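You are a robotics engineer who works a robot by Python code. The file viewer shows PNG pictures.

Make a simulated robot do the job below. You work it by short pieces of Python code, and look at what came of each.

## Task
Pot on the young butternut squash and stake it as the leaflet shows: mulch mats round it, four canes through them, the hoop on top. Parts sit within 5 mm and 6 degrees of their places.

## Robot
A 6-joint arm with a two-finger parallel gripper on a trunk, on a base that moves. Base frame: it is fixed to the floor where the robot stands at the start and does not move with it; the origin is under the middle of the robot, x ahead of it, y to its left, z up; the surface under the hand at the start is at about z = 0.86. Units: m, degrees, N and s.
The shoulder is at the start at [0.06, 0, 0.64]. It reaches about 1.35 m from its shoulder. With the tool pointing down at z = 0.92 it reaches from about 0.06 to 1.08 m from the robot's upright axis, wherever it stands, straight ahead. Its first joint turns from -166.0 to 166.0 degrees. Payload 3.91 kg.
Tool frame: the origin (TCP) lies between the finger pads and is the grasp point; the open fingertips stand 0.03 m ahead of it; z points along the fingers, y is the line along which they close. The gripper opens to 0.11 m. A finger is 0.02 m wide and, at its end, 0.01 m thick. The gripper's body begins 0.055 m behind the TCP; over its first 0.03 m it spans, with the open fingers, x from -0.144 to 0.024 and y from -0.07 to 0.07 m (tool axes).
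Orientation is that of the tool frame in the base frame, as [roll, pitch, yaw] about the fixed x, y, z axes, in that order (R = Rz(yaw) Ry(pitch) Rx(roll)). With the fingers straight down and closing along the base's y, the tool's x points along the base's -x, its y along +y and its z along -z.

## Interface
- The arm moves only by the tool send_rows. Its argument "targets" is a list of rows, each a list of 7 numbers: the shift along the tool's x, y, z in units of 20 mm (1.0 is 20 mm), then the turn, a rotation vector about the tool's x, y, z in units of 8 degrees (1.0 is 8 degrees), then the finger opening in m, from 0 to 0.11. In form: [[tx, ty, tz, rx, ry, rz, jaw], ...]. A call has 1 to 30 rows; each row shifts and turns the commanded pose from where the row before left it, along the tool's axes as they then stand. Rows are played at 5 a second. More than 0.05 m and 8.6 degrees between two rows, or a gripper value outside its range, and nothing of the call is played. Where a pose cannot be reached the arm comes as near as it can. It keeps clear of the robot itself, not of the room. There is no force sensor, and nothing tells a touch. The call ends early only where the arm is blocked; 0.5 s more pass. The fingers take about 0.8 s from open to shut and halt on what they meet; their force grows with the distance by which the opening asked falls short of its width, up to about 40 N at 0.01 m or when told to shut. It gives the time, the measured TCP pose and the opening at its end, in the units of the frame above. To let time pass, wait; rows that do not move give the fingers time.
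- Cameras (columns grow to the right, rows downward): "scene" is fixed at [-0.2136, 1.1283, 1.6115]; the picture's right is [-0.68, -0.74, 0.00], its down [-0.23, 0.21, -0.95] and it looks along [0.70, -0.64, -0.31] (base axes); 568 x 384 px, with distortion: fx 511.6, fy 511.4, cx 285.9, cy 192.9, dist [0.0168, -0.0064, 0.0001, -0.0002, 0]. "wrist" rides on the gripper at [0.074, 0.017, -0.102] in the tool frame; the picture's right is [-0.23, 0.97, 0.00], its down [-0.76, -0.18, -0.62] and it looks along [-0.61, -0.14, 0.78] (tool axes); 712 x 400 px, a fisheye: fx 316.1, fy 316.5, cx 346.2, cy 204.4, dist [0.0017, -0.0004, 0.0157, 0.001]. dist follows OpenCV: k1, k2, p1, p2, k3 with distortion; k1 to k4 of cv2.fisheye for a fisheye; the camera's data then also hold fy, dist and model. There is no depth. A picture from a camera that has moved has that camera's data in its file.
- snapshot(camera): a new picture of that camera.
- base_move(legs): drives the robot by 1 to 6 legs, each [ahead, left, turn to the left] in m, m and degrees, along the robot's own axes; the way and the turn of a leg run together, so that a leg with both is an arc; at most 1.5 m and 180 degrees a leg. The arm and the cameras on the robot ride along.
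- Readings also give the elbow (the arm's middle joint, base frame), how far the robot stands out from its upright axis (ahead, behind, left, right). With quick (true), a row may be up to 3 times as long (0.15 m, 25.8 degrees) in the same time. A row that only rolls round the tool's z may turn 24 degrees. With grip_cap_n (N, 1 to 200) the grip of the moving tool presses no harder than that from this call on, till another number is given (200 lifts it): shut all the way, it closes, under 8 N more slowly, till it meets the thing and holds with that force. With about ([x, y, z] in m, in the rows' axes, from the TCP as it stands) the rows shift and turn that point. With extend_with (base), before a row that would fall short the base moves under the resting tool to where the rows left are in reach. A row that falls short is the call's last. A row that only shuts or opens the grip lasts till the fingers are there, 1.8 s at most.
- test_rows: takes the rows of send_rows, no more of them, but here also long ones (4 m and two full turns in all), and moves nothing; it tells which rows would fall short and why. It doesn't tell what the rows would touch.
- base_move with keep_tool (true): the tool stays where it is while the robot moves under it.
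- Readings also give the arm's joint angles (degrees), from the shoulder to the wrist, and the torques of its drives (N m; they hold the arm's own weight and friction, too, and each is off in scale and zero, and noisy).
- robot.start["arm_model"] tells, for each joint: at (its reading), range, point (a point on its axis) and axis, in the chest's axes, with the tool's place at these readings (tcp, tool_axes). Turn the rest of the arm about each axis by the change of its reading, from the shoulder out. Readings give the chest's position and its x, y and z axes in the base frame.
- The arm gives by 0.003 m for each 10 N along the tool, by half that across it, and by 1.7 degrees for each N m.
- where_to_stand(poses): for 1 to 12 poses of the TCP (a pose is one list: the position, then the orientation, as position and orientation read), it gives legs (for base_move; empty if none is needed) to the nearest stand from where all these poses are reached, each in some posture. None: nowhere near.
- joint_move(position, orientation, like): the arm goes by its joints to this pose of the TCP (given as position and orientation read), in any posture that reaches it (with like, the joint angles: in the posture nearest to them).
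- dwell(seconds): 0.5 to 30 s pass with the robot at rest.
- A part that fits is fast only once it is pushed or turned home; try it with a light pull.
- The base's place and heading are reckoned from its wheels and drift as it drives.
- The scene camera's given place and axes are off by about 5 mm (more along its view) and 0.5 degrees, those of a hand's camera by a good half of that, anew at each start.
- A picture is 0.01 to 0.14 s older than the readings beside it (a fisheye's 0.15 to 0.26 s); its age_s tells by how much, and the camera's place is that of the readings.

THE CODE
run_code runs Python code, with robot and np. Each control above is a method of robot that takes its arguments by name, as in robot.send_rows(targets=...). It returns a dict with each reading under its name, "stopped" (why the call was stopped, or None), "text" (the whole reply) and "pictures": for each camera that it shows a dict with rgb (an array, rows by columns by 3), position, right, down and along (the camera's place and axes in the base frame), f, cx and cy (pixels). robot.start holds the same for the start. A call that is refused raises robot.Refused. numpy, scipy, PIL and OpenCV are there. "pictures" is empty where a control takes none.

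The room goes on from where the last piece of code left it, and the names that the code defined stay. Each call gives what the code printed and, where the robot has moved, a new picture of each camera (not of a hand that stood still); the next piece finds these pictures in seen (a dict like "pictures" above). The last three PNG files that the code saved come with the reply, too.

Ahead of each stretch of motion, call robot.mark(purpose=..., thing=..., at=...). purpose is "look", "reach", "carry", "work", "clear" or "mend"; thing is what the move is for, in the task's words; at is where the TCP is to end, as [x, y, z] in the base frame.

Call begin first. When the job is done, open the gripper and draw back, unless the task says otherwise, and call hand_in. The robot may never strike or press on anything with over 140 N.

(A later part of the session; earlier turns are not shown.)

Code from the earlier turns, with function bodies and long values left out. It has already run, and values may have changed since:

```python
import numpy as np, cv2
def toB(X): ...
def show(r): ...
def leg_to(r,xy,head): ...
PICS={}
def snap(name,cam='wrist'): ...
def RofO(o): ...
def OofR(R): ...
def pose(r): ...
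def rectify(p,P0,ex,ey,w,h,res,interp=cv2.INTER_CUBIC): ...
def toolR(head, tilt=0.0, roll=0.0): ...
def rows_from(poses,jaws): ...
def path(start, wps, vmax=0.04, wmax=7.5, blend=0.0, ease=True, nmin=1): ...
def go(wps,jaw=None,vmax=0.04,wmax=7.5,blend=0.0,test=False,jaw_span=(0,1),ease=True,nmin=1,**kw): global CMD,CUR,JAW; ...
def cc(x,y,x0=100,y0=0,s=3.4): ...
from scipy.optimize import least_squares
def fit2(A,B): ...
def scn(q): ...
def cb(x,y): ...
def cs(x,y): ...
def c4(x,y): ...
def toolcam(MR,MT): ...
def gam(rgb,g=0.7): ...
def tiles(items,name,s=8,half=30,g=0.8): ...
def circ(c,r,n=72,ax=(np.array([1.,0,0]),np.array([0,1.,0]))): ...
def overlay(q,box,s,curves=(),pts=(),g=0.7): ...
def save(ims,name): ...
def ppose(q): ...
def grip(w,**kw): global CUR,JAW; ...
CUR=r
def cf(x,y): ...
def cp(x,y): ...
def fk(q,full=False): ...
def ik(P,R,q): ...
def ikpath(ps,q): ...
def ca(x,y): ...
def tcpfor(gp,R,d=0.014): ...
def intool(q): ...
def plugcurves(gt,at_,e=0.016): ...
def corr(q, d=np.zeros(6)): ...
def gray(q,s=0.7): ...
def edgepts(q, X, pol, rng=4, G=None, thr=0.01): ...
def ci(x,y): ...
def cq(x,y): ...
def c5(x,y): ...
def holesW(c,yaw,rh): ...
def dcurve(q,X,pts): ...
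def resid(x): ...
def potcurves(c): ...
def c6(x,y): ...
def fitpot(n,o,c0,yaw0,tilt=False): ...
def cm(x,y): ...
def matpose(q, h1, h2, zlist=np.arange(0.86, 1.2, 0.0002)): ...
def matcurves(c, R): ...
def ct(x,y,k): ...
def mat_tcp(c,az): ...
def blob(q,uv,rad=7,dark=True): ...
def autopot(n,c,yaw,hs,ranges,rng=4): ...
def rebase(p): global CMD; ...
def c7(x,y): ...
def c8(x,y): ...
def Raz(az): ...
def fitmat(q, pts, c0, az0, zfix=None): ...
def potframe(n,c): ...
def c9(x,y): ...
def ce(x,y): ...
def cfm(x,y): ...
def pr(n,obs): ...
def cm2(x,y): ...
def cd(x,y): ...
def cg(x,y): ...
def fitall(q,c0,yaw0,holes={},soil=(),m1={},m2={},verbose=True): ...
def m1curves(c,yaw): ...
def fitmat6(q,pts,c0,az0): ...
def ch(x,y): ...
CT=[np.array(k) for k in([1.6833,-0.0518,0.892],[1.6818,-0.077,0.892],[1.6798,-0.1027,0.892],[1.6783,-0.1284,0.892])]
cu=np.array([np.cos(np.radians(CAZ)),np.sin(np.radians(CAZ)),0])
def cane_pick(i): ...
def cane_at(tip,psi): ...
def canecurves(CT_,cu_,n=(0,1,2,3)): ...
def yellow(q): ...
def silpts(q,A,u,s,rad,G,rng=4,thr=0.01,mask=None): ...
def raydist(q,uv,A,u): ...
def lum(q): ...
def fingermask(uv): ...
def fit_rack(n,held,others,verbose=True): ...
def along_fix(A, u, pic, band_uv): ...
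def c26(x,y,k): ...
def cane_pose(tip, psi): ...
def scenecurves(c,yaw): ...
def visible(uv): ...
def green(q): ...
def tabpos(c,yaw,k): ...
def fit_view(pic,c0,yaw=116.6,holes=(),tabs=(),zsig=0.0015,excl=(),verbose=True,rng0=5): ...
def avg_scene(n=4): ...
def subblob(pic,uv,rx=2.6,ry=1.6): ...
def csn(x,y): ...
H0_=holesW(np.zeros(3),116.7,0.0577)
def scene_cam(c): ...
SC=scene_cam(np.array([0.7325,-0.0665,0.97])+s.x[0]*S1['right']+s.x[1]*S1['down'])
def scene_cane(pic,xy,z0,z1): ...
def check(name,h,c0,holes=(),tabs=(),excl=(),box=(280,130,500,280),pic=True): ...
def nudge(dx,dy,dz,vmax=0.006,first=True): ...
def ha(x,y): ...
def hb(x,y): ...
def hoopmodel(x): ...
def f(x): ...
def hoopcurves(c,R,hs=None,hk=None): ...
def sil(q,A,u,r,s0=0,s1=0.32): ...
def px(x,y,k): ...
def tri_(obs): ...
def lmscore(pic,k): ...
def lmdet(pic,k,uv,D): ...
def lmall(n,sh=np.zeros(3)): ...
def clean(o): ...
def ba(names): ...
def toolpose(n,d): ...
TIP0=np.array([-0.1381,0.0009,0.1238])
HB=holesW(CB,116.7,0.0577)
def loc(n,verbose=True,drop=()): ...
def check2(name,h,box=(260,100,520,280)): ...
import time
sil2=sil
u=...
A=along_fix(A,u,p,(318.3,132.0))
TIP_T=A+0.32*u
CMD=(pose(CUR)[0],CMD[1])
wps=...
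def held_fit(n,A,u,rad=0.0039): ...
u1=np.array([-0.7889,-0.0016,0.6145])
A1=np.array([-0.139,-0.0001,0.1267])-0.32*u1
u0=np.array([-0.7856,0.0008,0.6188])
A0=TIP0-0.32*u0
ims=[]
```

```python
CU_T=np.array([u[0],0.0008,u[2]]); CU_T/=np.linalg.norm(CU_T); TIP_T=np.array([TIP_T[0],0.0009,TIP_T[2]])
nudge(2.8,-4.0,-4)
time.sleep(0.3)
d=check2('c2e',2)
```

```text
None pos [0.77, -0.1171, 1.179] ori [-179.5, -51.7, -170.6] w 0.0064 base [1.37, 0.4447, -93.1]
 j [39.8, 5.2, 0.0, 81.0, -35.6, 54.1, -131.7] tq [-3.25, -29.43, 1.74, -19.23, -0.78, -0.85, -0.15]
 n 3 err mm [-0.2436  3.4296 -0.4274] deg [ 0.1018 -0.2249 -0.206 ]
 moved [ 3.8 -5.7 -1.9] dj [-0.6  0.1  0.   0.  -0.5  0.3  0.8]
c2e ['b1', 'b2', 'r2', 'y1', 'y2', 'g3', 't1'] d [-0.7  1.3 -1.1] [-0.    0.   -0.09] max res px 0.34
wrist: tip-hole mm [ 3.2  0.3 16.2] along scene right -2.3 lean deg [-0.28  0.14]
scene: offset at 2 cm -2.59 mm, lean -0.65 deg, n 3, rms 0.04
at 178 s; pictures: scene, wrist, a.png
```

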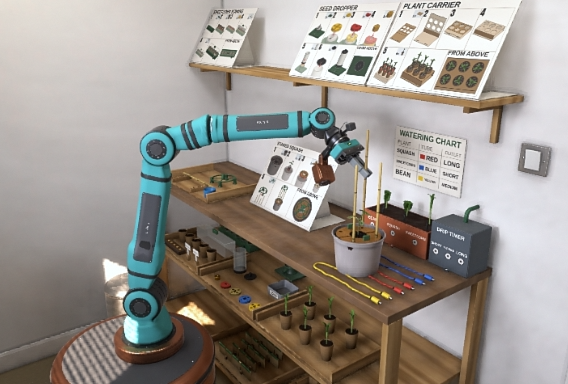

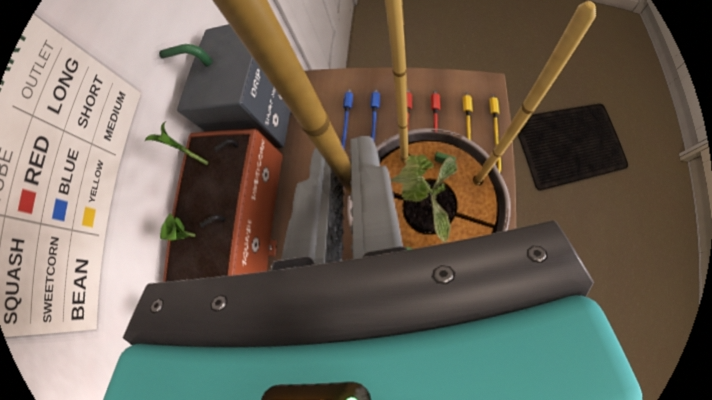

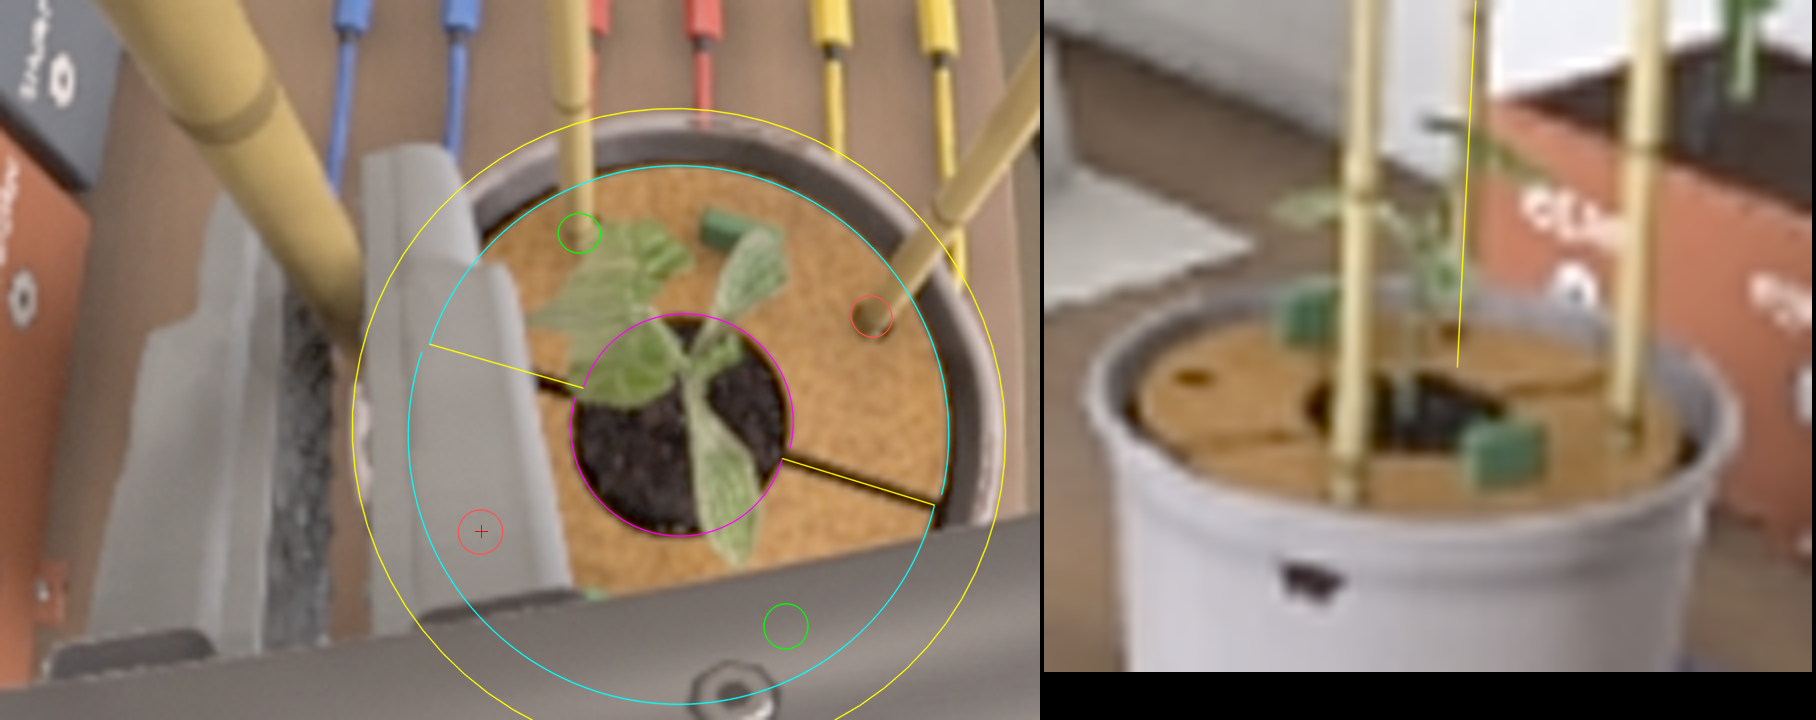

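```python
robot.mark(purpose='work',thing='third cane, through the mat into the soil',at=[0.768,-0.117,1.097])
nudge(-1.8,0.4,-22,first=False)
time.sleep(0.3)
d=check2('c2f',2)
```

```text
None pos [0.7677, -0.1153, 1.1568] ori [-179.4, -51.8, -170.7] w 0.0064 base [1.37, 0.4447, -93.1]
 j [39.9, 4.9, 0.0, 83.6, -36.6, 52.0, -130.2] tq [-2.94, -30.33, 2.16, -19.11, -0.79, -0.53, -0.25]
 n 6 err mm [-0.7436  4.8296 -0.6274] deg [ 0.0242 -0.1364 -0.2274]
 moved [ -2.3   1.8 -22.2] dj [ 0.1 -0.3  0.   2.6 -1.  -2.1  1.5]
c2f ['b1', 'b2', 'r2', 'y1', 'y2', 'g3', 't1'] d [-0.4  0.5 -1.2] [-0.01  0.03 -0.01] max res px 0.23
wrist: tip-hole mm [ 1.4  0.8 -5.2] along scene right -1.5 lean deg [-0.24  0.34]
scene: offset at 2 cm -1.99 mm, lean -1.39 deg, n 3, rms 0.28
at 180 s; pictures: scene, wrist, a.png
```

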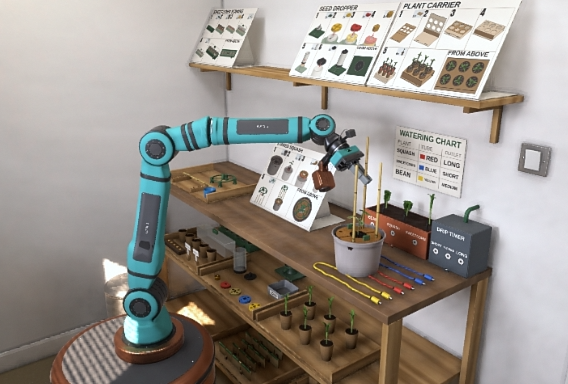

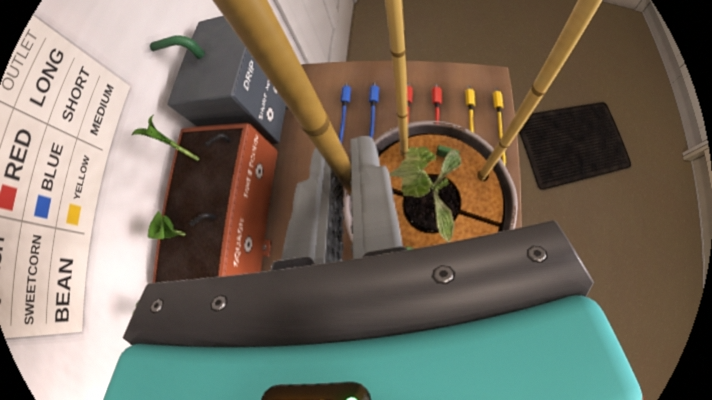

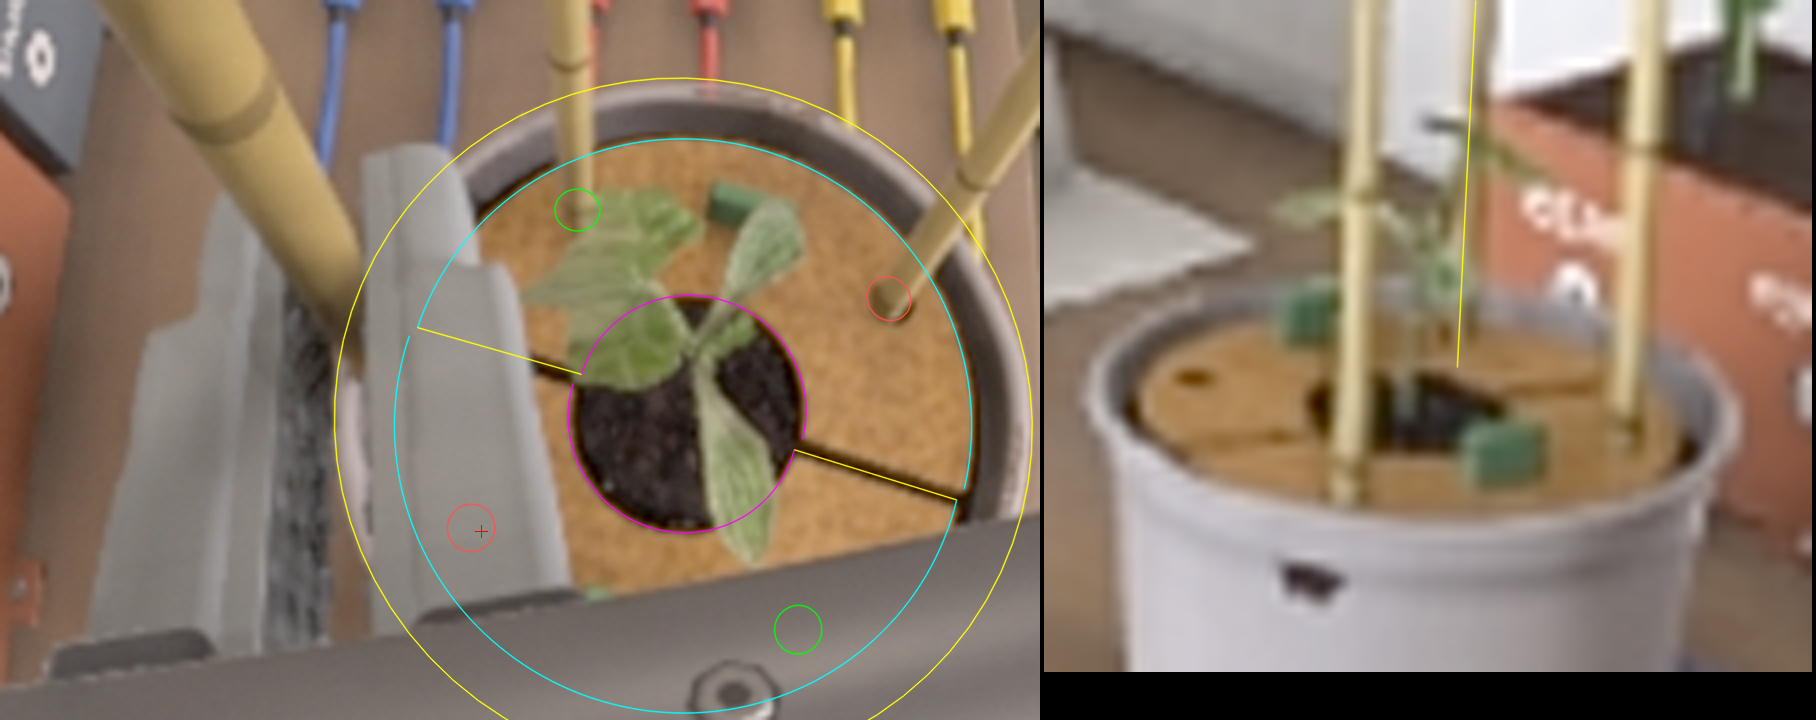

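```python
nudge(0.3,-0.6,-63.5,vmax=0.009,first=False)
time.sleep(0.3)
d=check2('c2g',2)
```

```text
None pos [0.7684, -0.118, 1.0948] ori [-179.6, -51.8, -170.5] w 0.0064 base [1.37, 0.4447, -93.1]
 j [39.8, 4.8, 0.0, 90.4, -40.3, 47.0, -124.6] tq [-4.1, -28.0, 2.58, -18.19, -0.41, -0.52, -0.15]
 n 9 err mm [-0.3436  2.7296  0.8726] deg [ 0.1463 -0.1159 -0.1847]
 moved [  0.7  -2.7 -62. ] dj [-0.1 -0.1  0.   6.8 -3.7 -5.   5.6]
c2g ['b1', 'b2', 'r2', 'y1', 'y2', 'g3', 't1'] d [-0.3  0.5  1.3] [-0.06 -0.   -0.16] max res px 0.28
wrist: tip-hole mm [  2.2  -0.3 -65.3] along scene right -1.2 lean deg [-0.14  0.2 ]
scene: offset at 2 cm 1.07 mm, lean 0.00 deg, n 1, rms 0.00
at 182 s; pictures: scene, wrist, a.png
```

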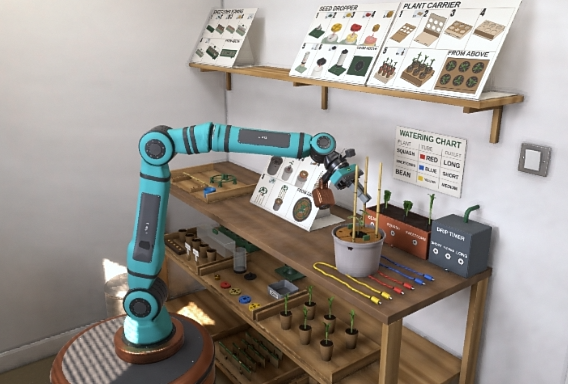

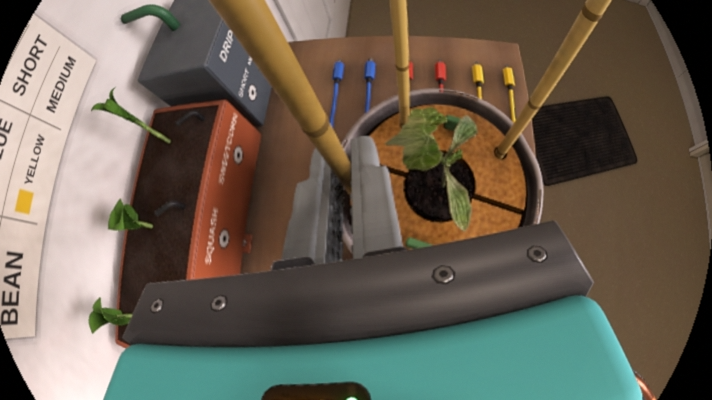

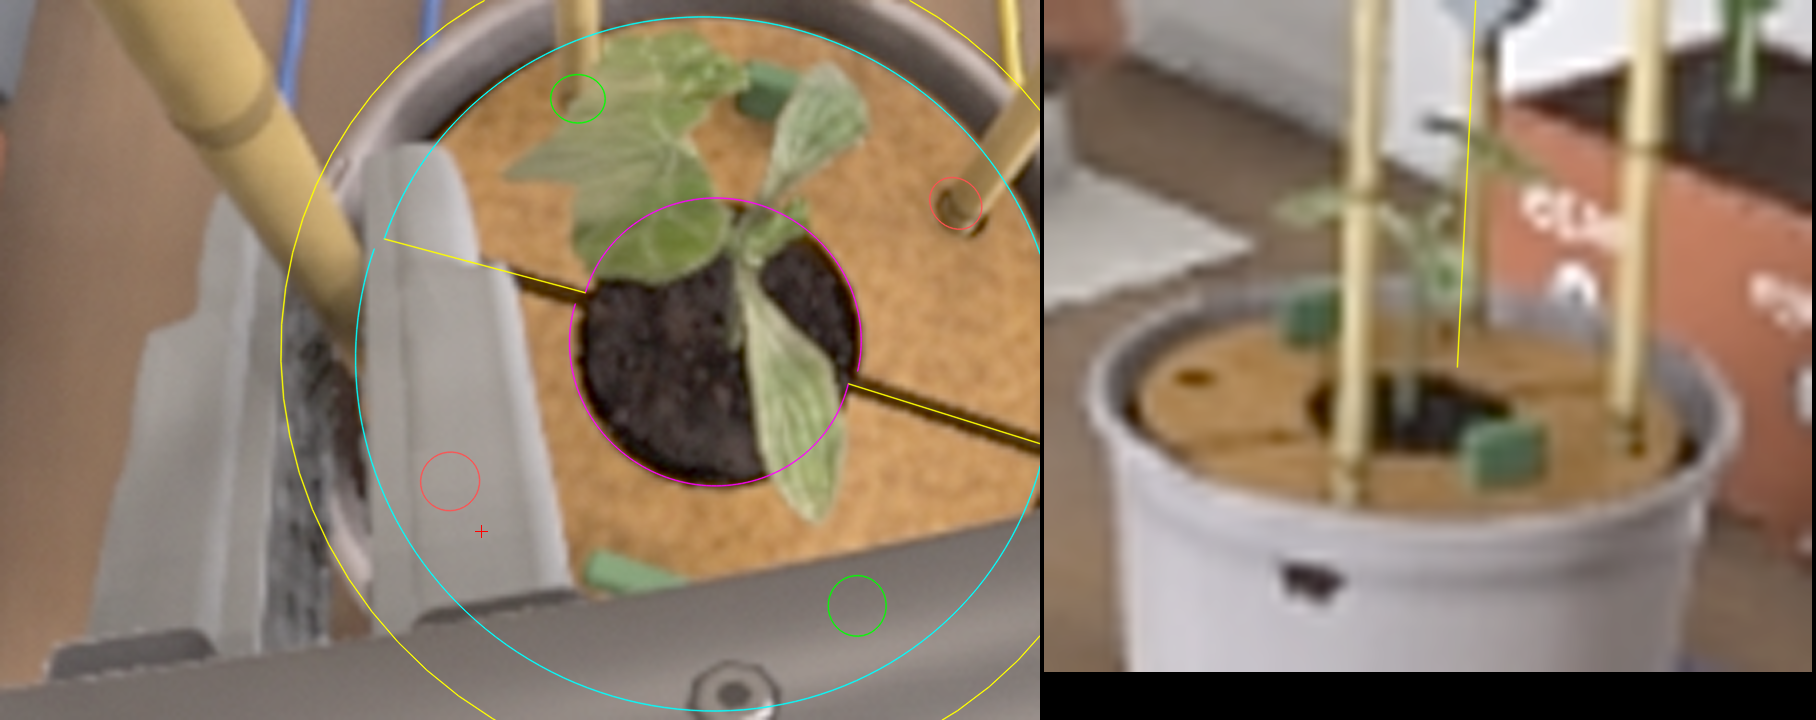

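```python
r=nudge(0,0,-3)
time.sleep(0.3)
d=check2('c2h',2)
```

```text
None pos [0.7689, -0.1164, 1.0936] ori [-179.4, -52.2, -170.6] w 0.0064 base [1.37, 0.4447, -93.1]
 j [39.7, 4.6, 0.0, 90.7, -40.7, 46.6, -124.1] tq [-3.77, -22.96, 2.22, -13.28, 0.13, 0.69, -0.47]
 n 1 err mm [0.1564 4.3296 2.6726] deg [-0.0414  0.2582 -0.1274]
 moved [ 0.5  1.6 -1.2] dj [-0.1 -0.2  0.   0.3 -0.4 -0.4  0.5]
c2h ['b1', 'b2', 'r2', 'y1', 'y2', 'g3', 't1'] d [-0.6  0.7 -1.2] [ 0.06 -0.08 -0.04] max res px 0.23
wrist: tip-hole mm [  2.2   0.2 -67.2] along scene right -1.6 lean deg [0.07 0.43]
scene: offset at 2 cm 60.07 mm, lean -65.62 deg, n 2, rms 0.00
at 183 s; pictures: scene, wrist, a.png
```

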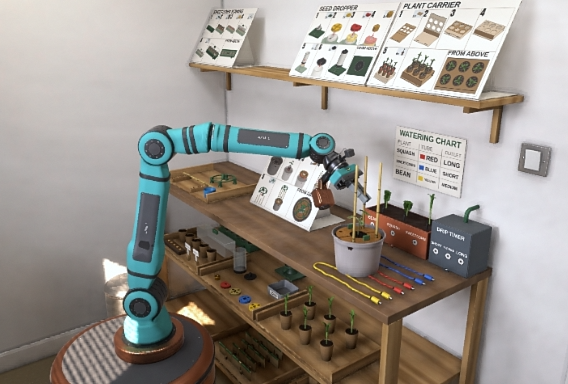

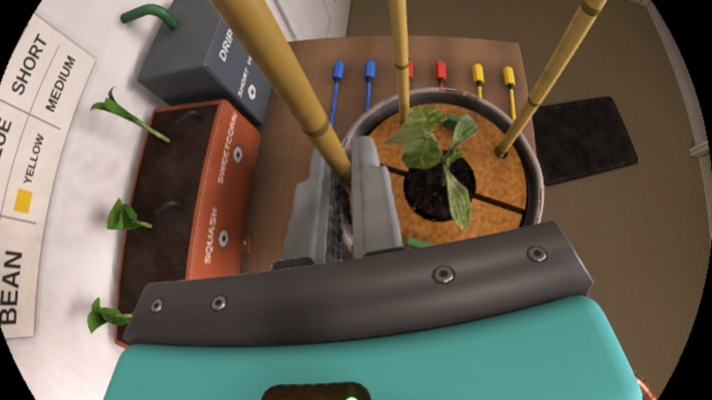

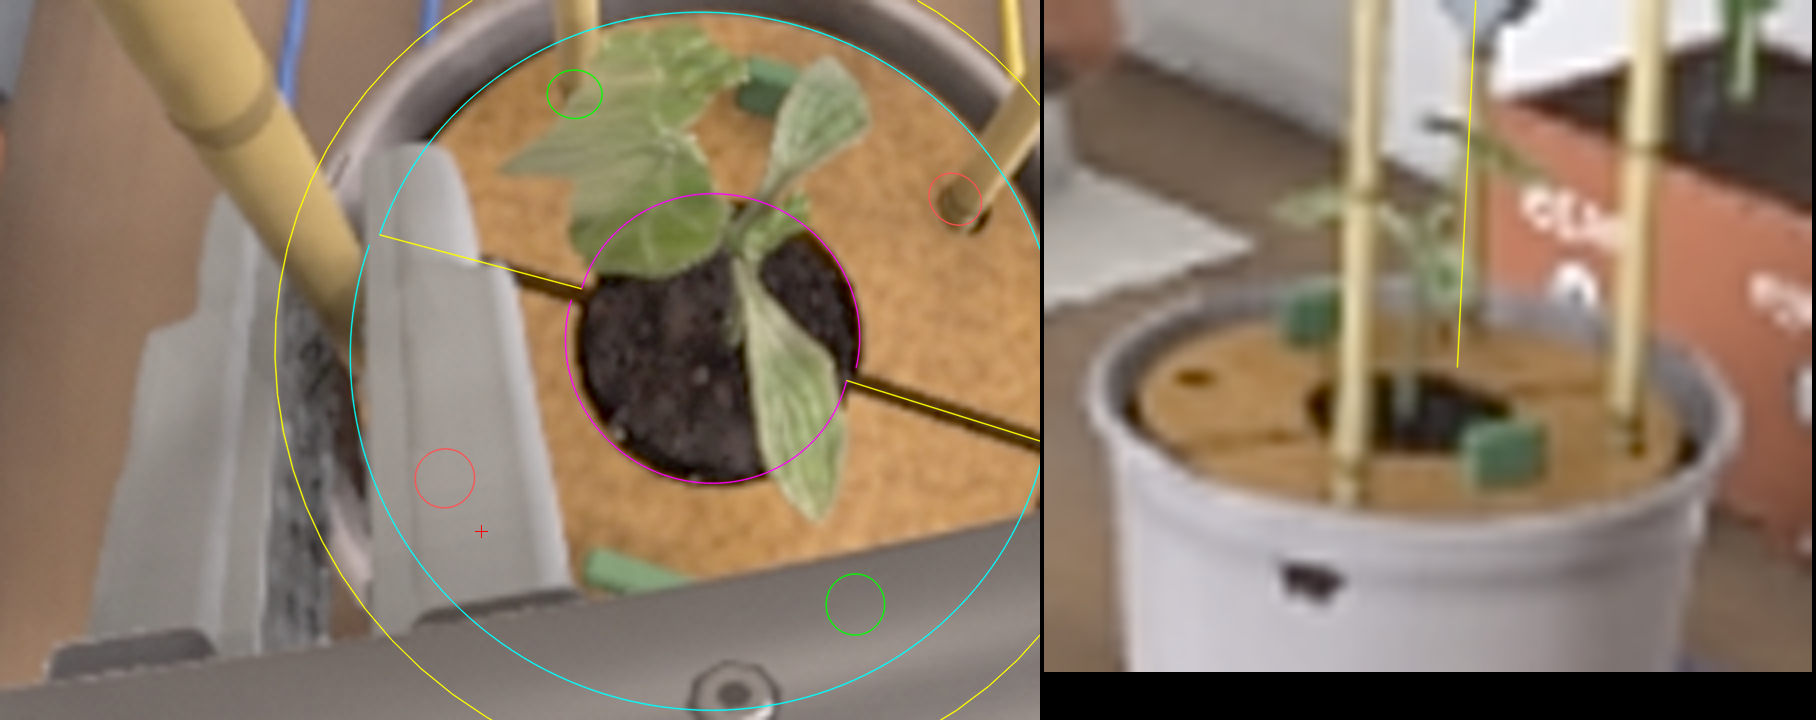

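```python
P,R=CMD
robot.mark(purpose='clear',thing='third cane',at=list(map(float,P-0.06*R[:,2])))
grip(0.032)
snap('c2i')
T=cane_pick(3)
robot.mark(purpose='reach',thing='fourth cane',at=list(map(float,T[0])))
wps=[(P-0.07*R[:,2],R),(np.array([0.97,-0.08,1.17]),toolR(6,-42)),(np.array([1.30,-0.07,1.17]),toolR(-1,-8)),(np.array([1.66,-0.10,1.04]),toolR(-4,33)),(T[0]+[0,0,0.045],T[1])]
ps=path(CMD,wps,0.049,7.5,1.2)
print(np.round(np.array([np.r_[P_,P_+R_@[-0.144,-0.05,-0.055],P_+R_@[0,-0.07,-0.055]] for P_,R_ in ps]),3)[::2])
go(wps,vmax=0.049,blend=1.2)
time.sleep(0.4)
p=snap('c3a'); q=corr(p); print(ppose(p)[0])
s_=avg_scene(3); scq=dict(SC); scq['rgb']=s_['rgb']
for h in (0,2,3):
    try: scene_cane(s_,H0_[h],0.025,0.25)
    except Exception as e: print(e)
save([overlay(q,(0,0,450,290),2.6,[np.array([CT[i]+s*cu for s in np.linspace(0,0.32,30)]) for i in (3,)],pts=[CT[3]+0.14*cu]),overlay(scq,(320,150,400,256),7,[np.array([H0_[h],H0_[h]+[0,0,0.2555]]) for h in (0,2,3)],g=0.7)],'a.png')
```

```text
None pos [0.7687, -0.1177, 1.0891] ori [-179.5, -52.1, -170.7] w 0.0316 base [1.37, 0.4447, -93.1]
 j [39.8, 4.6, 0.0, 91.1, -40.9, 46.3, -123.8] tq [-3.7, -29.15, 1.78, -19.35, -0.6, -0.27, -0.38]
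[[ 0.769 -0.121  1.091  0.908 -0.148  1.012  0.824 -0.182  1.125]
 [ 0.817 -0.112  1.123  0.956 -0.139  1.046  0.871 -0.173  1.158]
 [ 0.903 -0.094  1.154  1.048 -0.125  1.087  0.952 -0.158  1.192]
 [ 0.995 -0.08   1.169  1.146 -0.116  1.12   1.037 -0.146  1.212]
 [ 1.09  -0.076  1.17   1.245 -0.117  1.147  1.121 -0.144  1.218]
 [ 1.185 -0.073  1.17   1.34  -0.12   1.173  1.205 -0.143  1.222]
 [ 1.28  -0.071  1.168  1.431 -0.123  1.197  1.289 -0.141  1.222]
 [ 1.37  -0.076  1.145  1.513 -0.13   1.2    1.369 -0.146  1.2  ]
 [ 1.46  -0.083  1.112  1.589 -0.138  1.192  1.447 -0.153  1.167]
 [ 1.549 -0.091  1.08   1.662 -0.146  1.182  1.526 -0.159  1.132]
 [ 1.637 -0.099  1.047  1.731 -0.155  1.167  1.605 -0.167  1.095]
 [ 1.72  -0.115  1.003  1.802 -0.171  1.131  1.683 -0.183  1.049]
 [ 1.791 -0.133  0.96   1.868 -0.188  1.091  1.753 -0.2    1.003]]
None pos [1.8071, -0.1391, 0.9504] ori [179.7, 38.1, 175.8] w 0.0316 base [1.37, 0.4447, -93.1]
 j [-34.5, 1.7, 0.0, 105.5, 38.0, 54.8, -72.0] tq [-3.29, -26.41, 1.8, -18.6, 0.38, -0.03, -0.29]
 n 25 err mm [-1.6776 -2.0337  1.5798] deg [ 0.2287 -0.1162 -0.2151]
[ 1.8065 -0.1393  0.9505]
scene: offset at 2 cm 1.06 mm, lean -0.03 deg, n 31, rms 0.28
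scene: offset at 2 cm -0.94 mm, lean -2.26 deg, n 2, rms 0.00
scene: offset at 2 cm 1.18 mm, lean 0.44 deg, n 28, rms 0.44
at 190 s; pictures: scene, wrist, a.png
```

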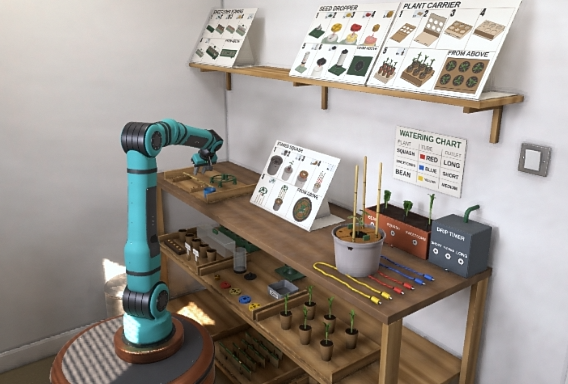

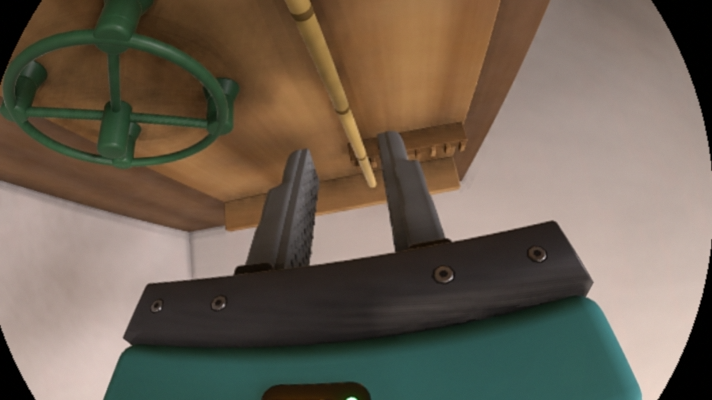

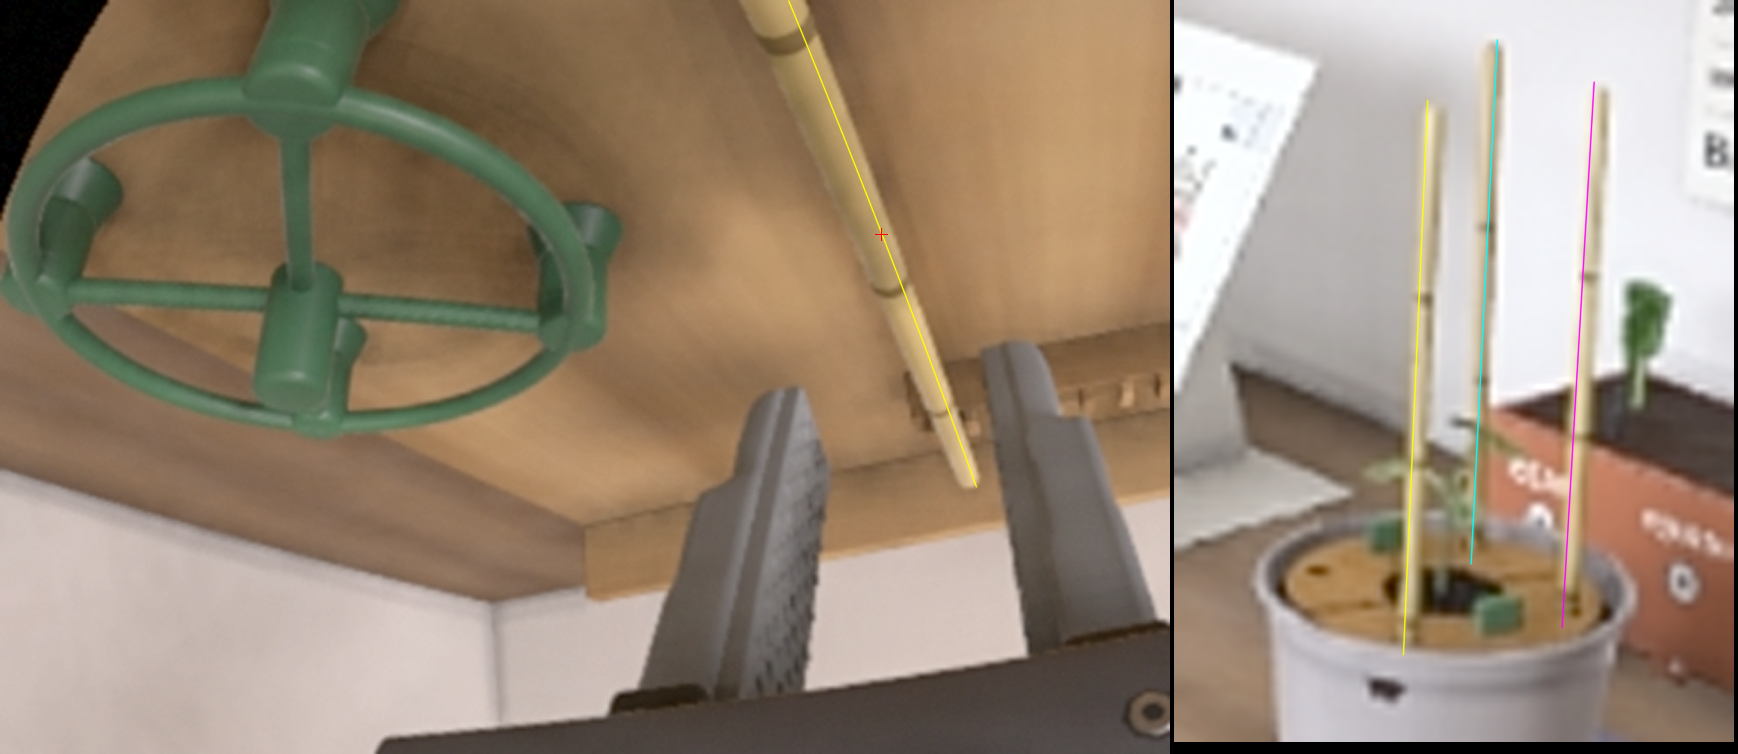

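```python
rebase(p)
go([(T[0]+[0,-0.002,-0.0005],T[1])],jaw=0.018,jaw_span=(0,0.5),vmax=0.016)
time.sleep(0.4)
p=snap('c3b'); print(ppose(p)[0])
P,R=ppose(p); u=R.T@cu; A=R.T@(CT[3]+[0,-0.002,0]-P)
A,u=held_fit('c3b',A,u); print(A+0.14*u,u)
if abs((A+0.14*u)[1])<0.003:
    grip(0.0,grip_cap_n=200); time.sleep(0.4)
    p=snap('c3c'); print(ppose(p)[0])
    A[1]-=(A+0.14*u)[1]
    A,u=held_fit('c3c',A,u); A,u=held_fit('c3c',A,u); print(A+0.14*u,u)
qt=intool(p); qt['rgb']=p['rgb']
save([overlay(qt,(0,0,440,260),4,sil2(qt,A,u,0.0039))],'a.png')
```

```text
None pos [1.8101, -0.1381, 0.9018] ori [-179.8, 37.8, 176.5] w 0.0185 base [1.37, 0.4447, -93.1]
 j [-34.8, 3.0, 0.0, 109.1, 39.8, 51.0, -75.8] tq [-3.46, -25.15, 2.06, -17.99, 0.37, -0.02, -0.32]
 n 5 err mm [ 1.3224  0.9663 -1.5202] deg [-0.1448  0.2096  0.1771]
[ 1.8098 -0.138   0.9031]
c3b dy 1.00 mm, dyaw 0.17 deg, ddepth -0.50 mm tip [-0.1418  0.0003  0.1244] 41 0.12
[ 0.0005 -0.      0.0143] [-0.7908  0.0021  0.6121]
None pos [1.8103, -0.1386, 0.9017] ori [-179.8, 37.7, 176.5] w 0.0064 base [1.37, 0.4447, -93.1]
 j [-34.8, 3.0, 0.0, 109.0, 39.7, 51.0, -75.7] tq [-3.84, -26.17, 2.59, -18.95, 0.32, 0.03, -0.2]
[ 1.81   -0.1385  0.903 ]
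c3c dy 0.29 mm, dyaw -0.09 deg, ddepth 0.72 mm tip [-0.1422  0.0004  0.1239] 38 0.07
c3c dy 0.00 mm, dyaw -0.00 deg, ddepth 0.03 mm tip [-0.1423  0.0004  0.1239] 38 0.06
[0.0001 0.0003 0.0137] [-0.7908  0.0005  0.6121]
at 192 s; pictures: scene, wrist, a.png
```

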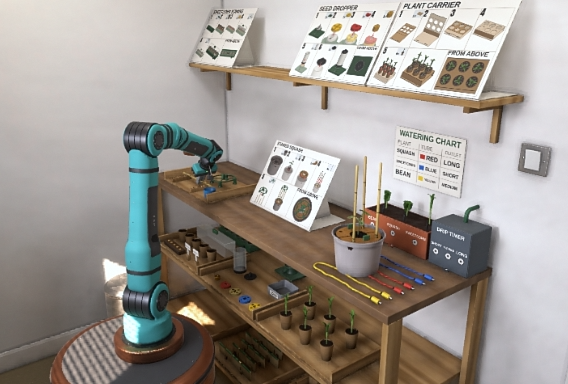

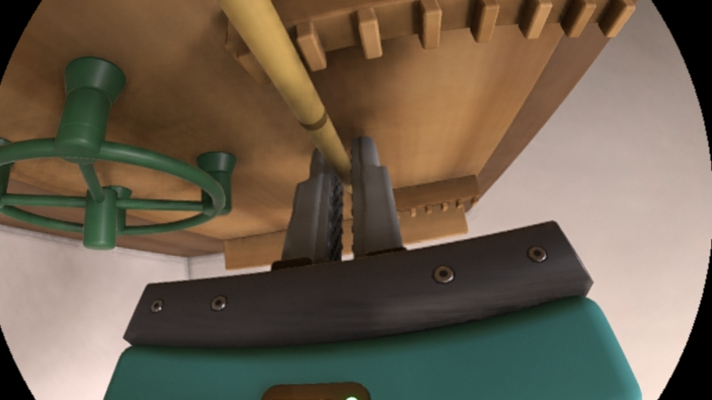

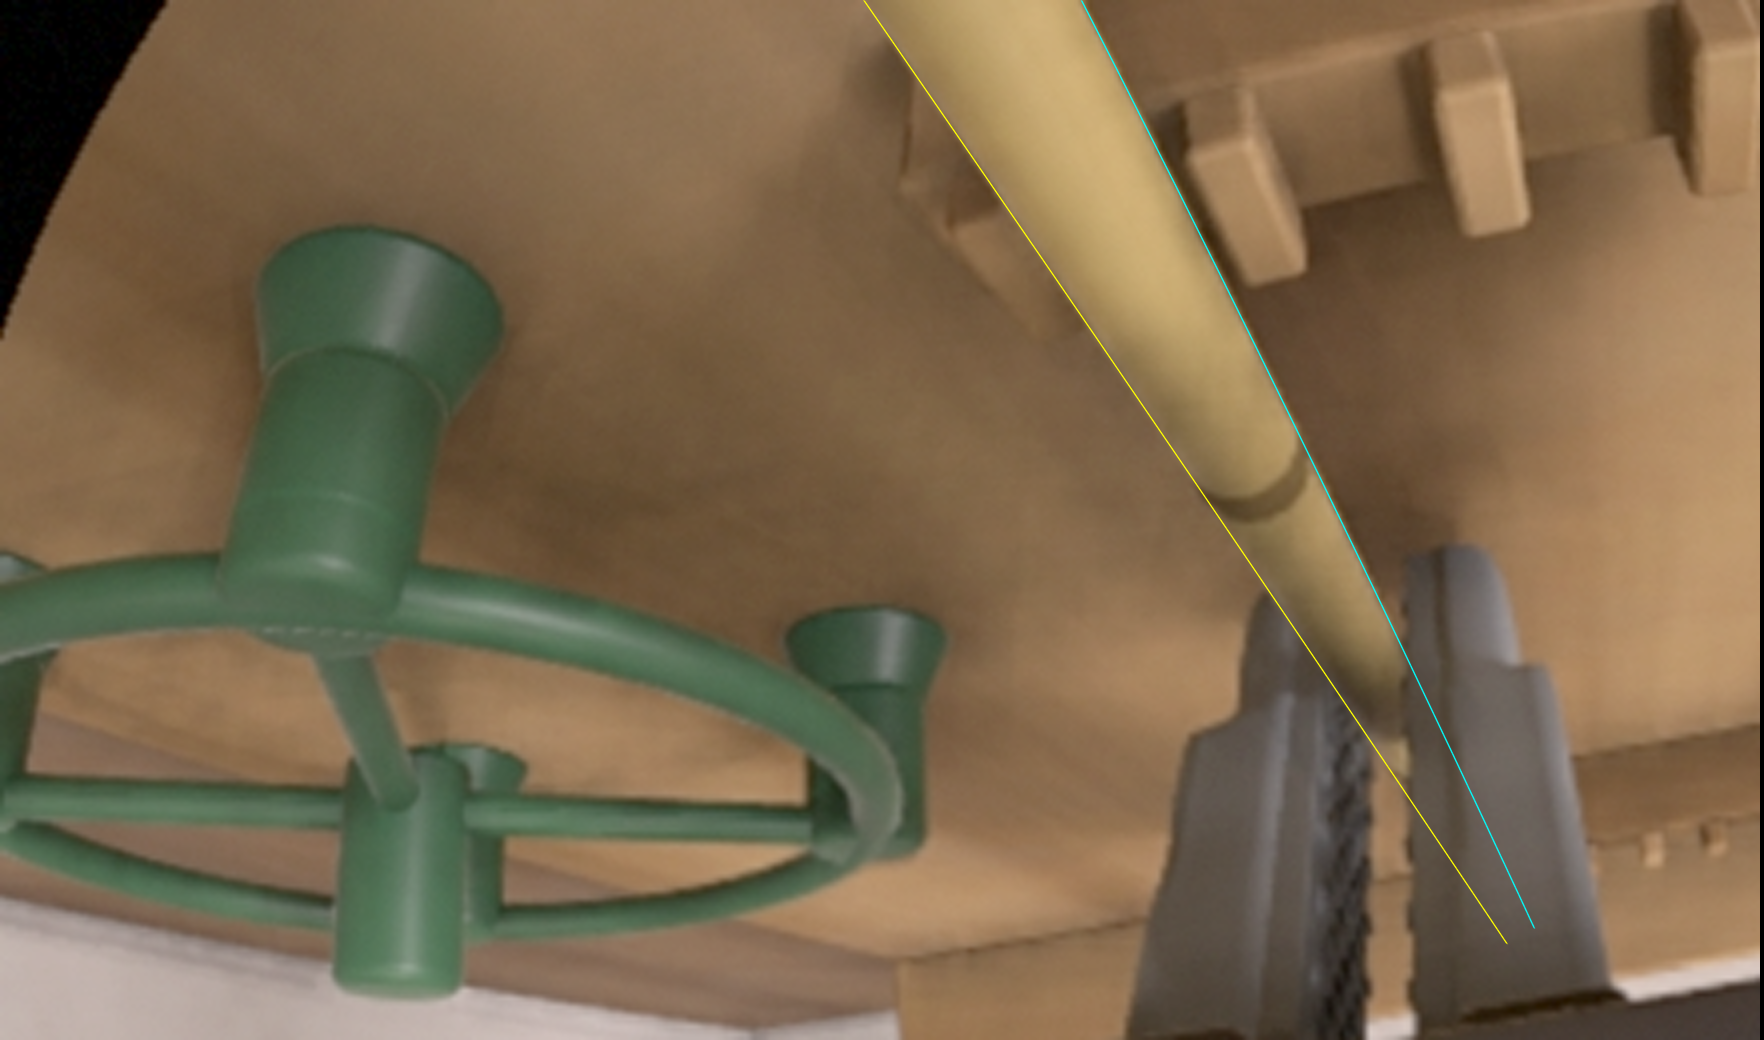

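```python
A=along_fix(A,u,p,(316.5,125.3)); CU_T=u.copy(); TIP_T=A+0.32*u; TIP_T[1]=0.0008; print(TIP_T)
h=1; Hh=HB[h]
CMD=(pose(CUR)[0],CMD[1]); P0,R0=CMD; PS=8
wps=[(P0+[0,0,0.06],R0),(np.array([1.55,-0.07,1.125]),toolR(0,0)),cane_pose([1.0,-0.04,1.05],PS),cane_pose(Hh+[0.035,0.0,0.053],PS),cane_pose(Hh+[0.0015,0.001,0.021],PS)]
ps=path(CMD,wps,0.049,7.5,1.2); print(len(ps))
tp=np.array([P+R@TIP_T for P,R in ps]); print(np.round(tp[[1,2,3,4,-5,-4,-3,-2,-1]],3))
robot.mark(purpose='carry',thing='fourth cane',at=list(map(float,wps[-1][0])))
go(wps,vmax=0.049,blend=1.2)
time.sleep(0.4)
d=check2('c3d',1)
```

```text
[-0.1415  0.0008  0.1233]
27
[[ 1.997 -0.15   0.913]
 [ 1.985 -0.146  0.938]
 [ 1.956 -0.138  0.957]
 [ 1.915 -0.126  0.964]
 [ 0.923 -0.04   1.039]
 [ 0.876 -0.04   1.032]
 [ 0.832 -0.04   1.02 ]
 [ 0.798 -0.04   1.006]
 [ 0.783 -0.04   0.992]]
None pos [0.7918, -0.0408, 1.1761] ori [-179.7, -52.0, -172.1] w 0.0064 base [1.37, 0.4447, -93.1]
 j [42.7, -1.5, 0.0, 89.0, -35.8, 52.3, -131.9] tq [-4.05, -23.43, 2.49, -19.18, -0.67, -0.53, -0.34]
 n 26 err mm [-1.9654 -1.9128 -3.0475] deg [-0.119  -0.2791  0.1368]
c3d ['b2', 'r1', 'r2', 'y1', 'y2', 'g1', 'g2', 'g3', 't1'] d [-0.6 -0.8 -2.8] [-0.03 -0.01 -0.02] max res px 0.37
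wrist: tip-hole mm [ 0.7 -2.2 15.7] along scene right 1.2 lean deg [-0.23  0.14]
scene: offset at 2 cm 1.91 mm, lean 0.03 deg, n 21, rms 0.20
at 198 s; pictures: scene, wrist, a.png
```

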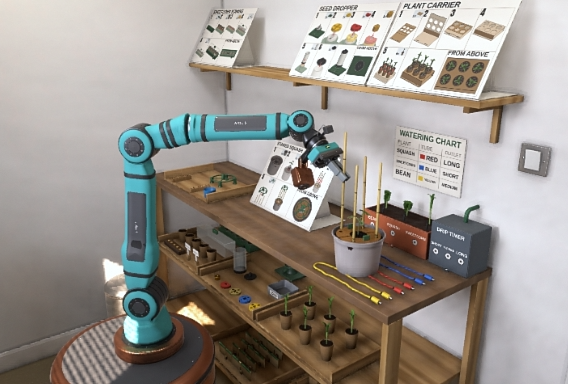

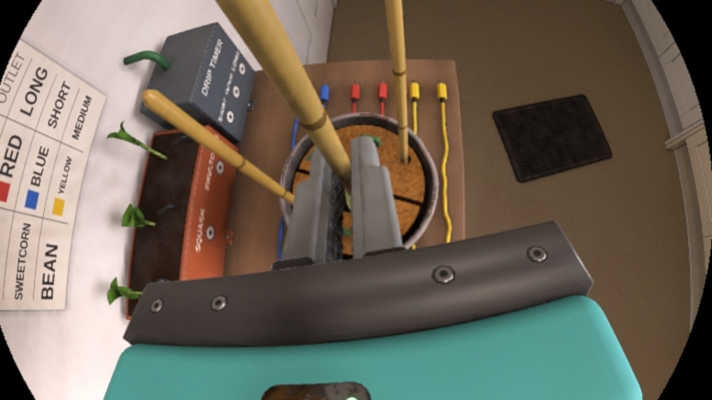

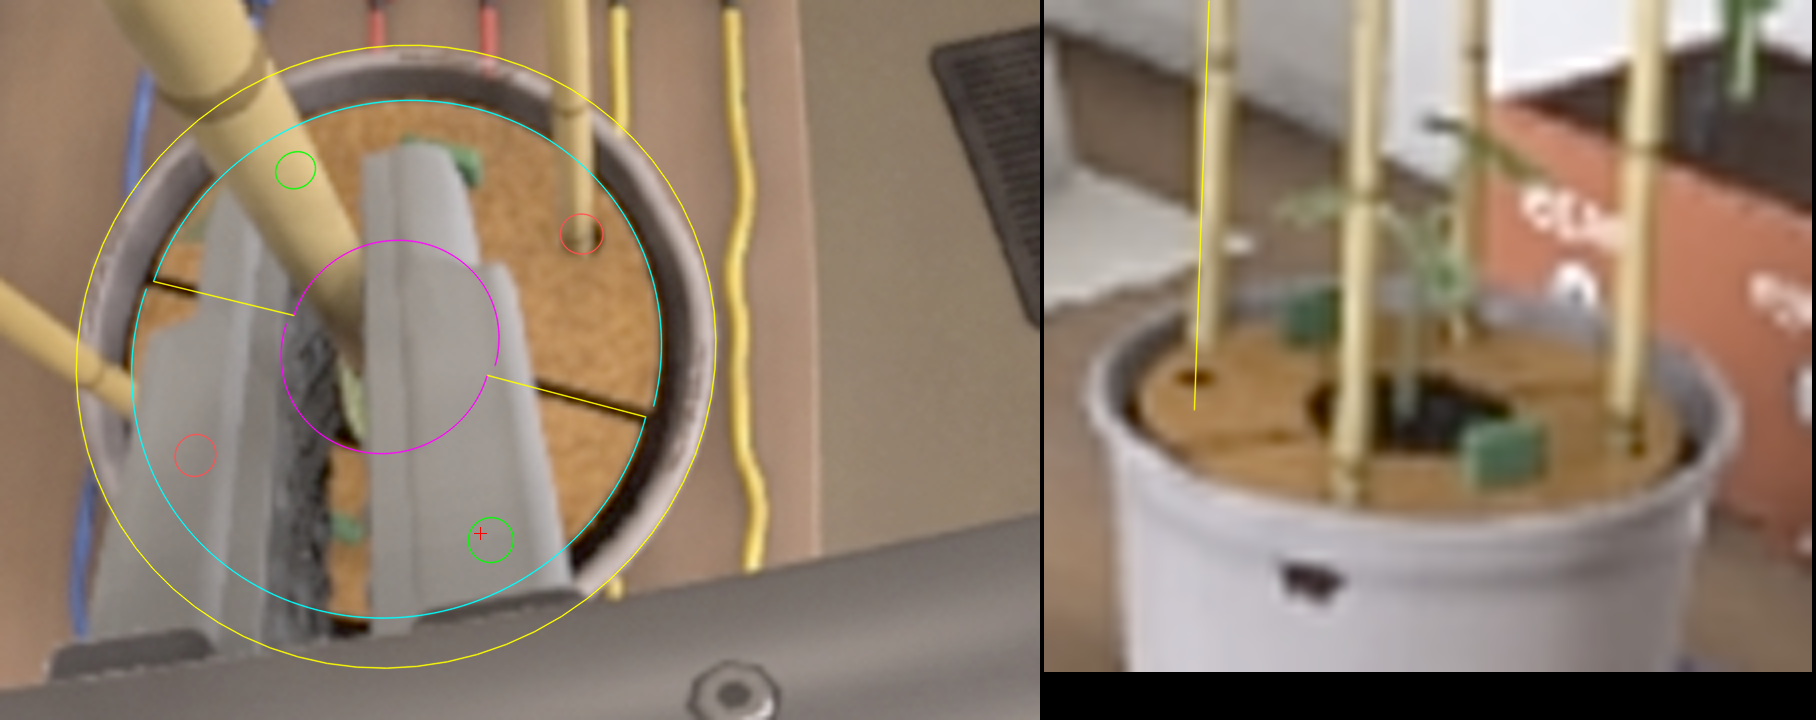

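```python
robot.mark(purpose='work',thing='fourth cane, through the mat into the soil',at=[0.792,-0.038,1.094])
nudge(0.3,2.3,-21.5)
time.sleep(0.3)
d=check2('c3e',1)
```

```text
None pos [0.793, -0.0378, 1.1555] ori [-179.7, -52.0, -172.1] w 0.0064 base [1.37, 0.4447, -93.1]
 j [42.9, -1.9, 0.0, 91.4, -36.7, 50.5, -130.5] tq [-3.42, -24.0, 1.58, -18.89, -0.69, -0.5, -0.26]
 n 6 err mm [-1.0654 -1.2128 -2.1475] deg [-0.119  -0.2791  0.1368]
 moved [  1.2   3.  -20.6] dj [ 0.2 -0.4  0.   2.4 -0.9 -1.8  1.4]
c3e ['r1', 'r2', 'y1', 'y2', 'g1', 'g2', 'g3', 't1'] d [-1.2 -0.9 -0.5] [-0.08 -0.   -0.09] max res px 0.16
wrist: tip-hole mm [ 0.8  0.1 -1.7] along scene right -0.6 lean deg [-0.26  0.2 ]
scene: offset at 2 cm -0.01 mm, lean 0.50 deg, n 28, rms 0.48
at 200 s; pictures: scene, wrist, a.png
```

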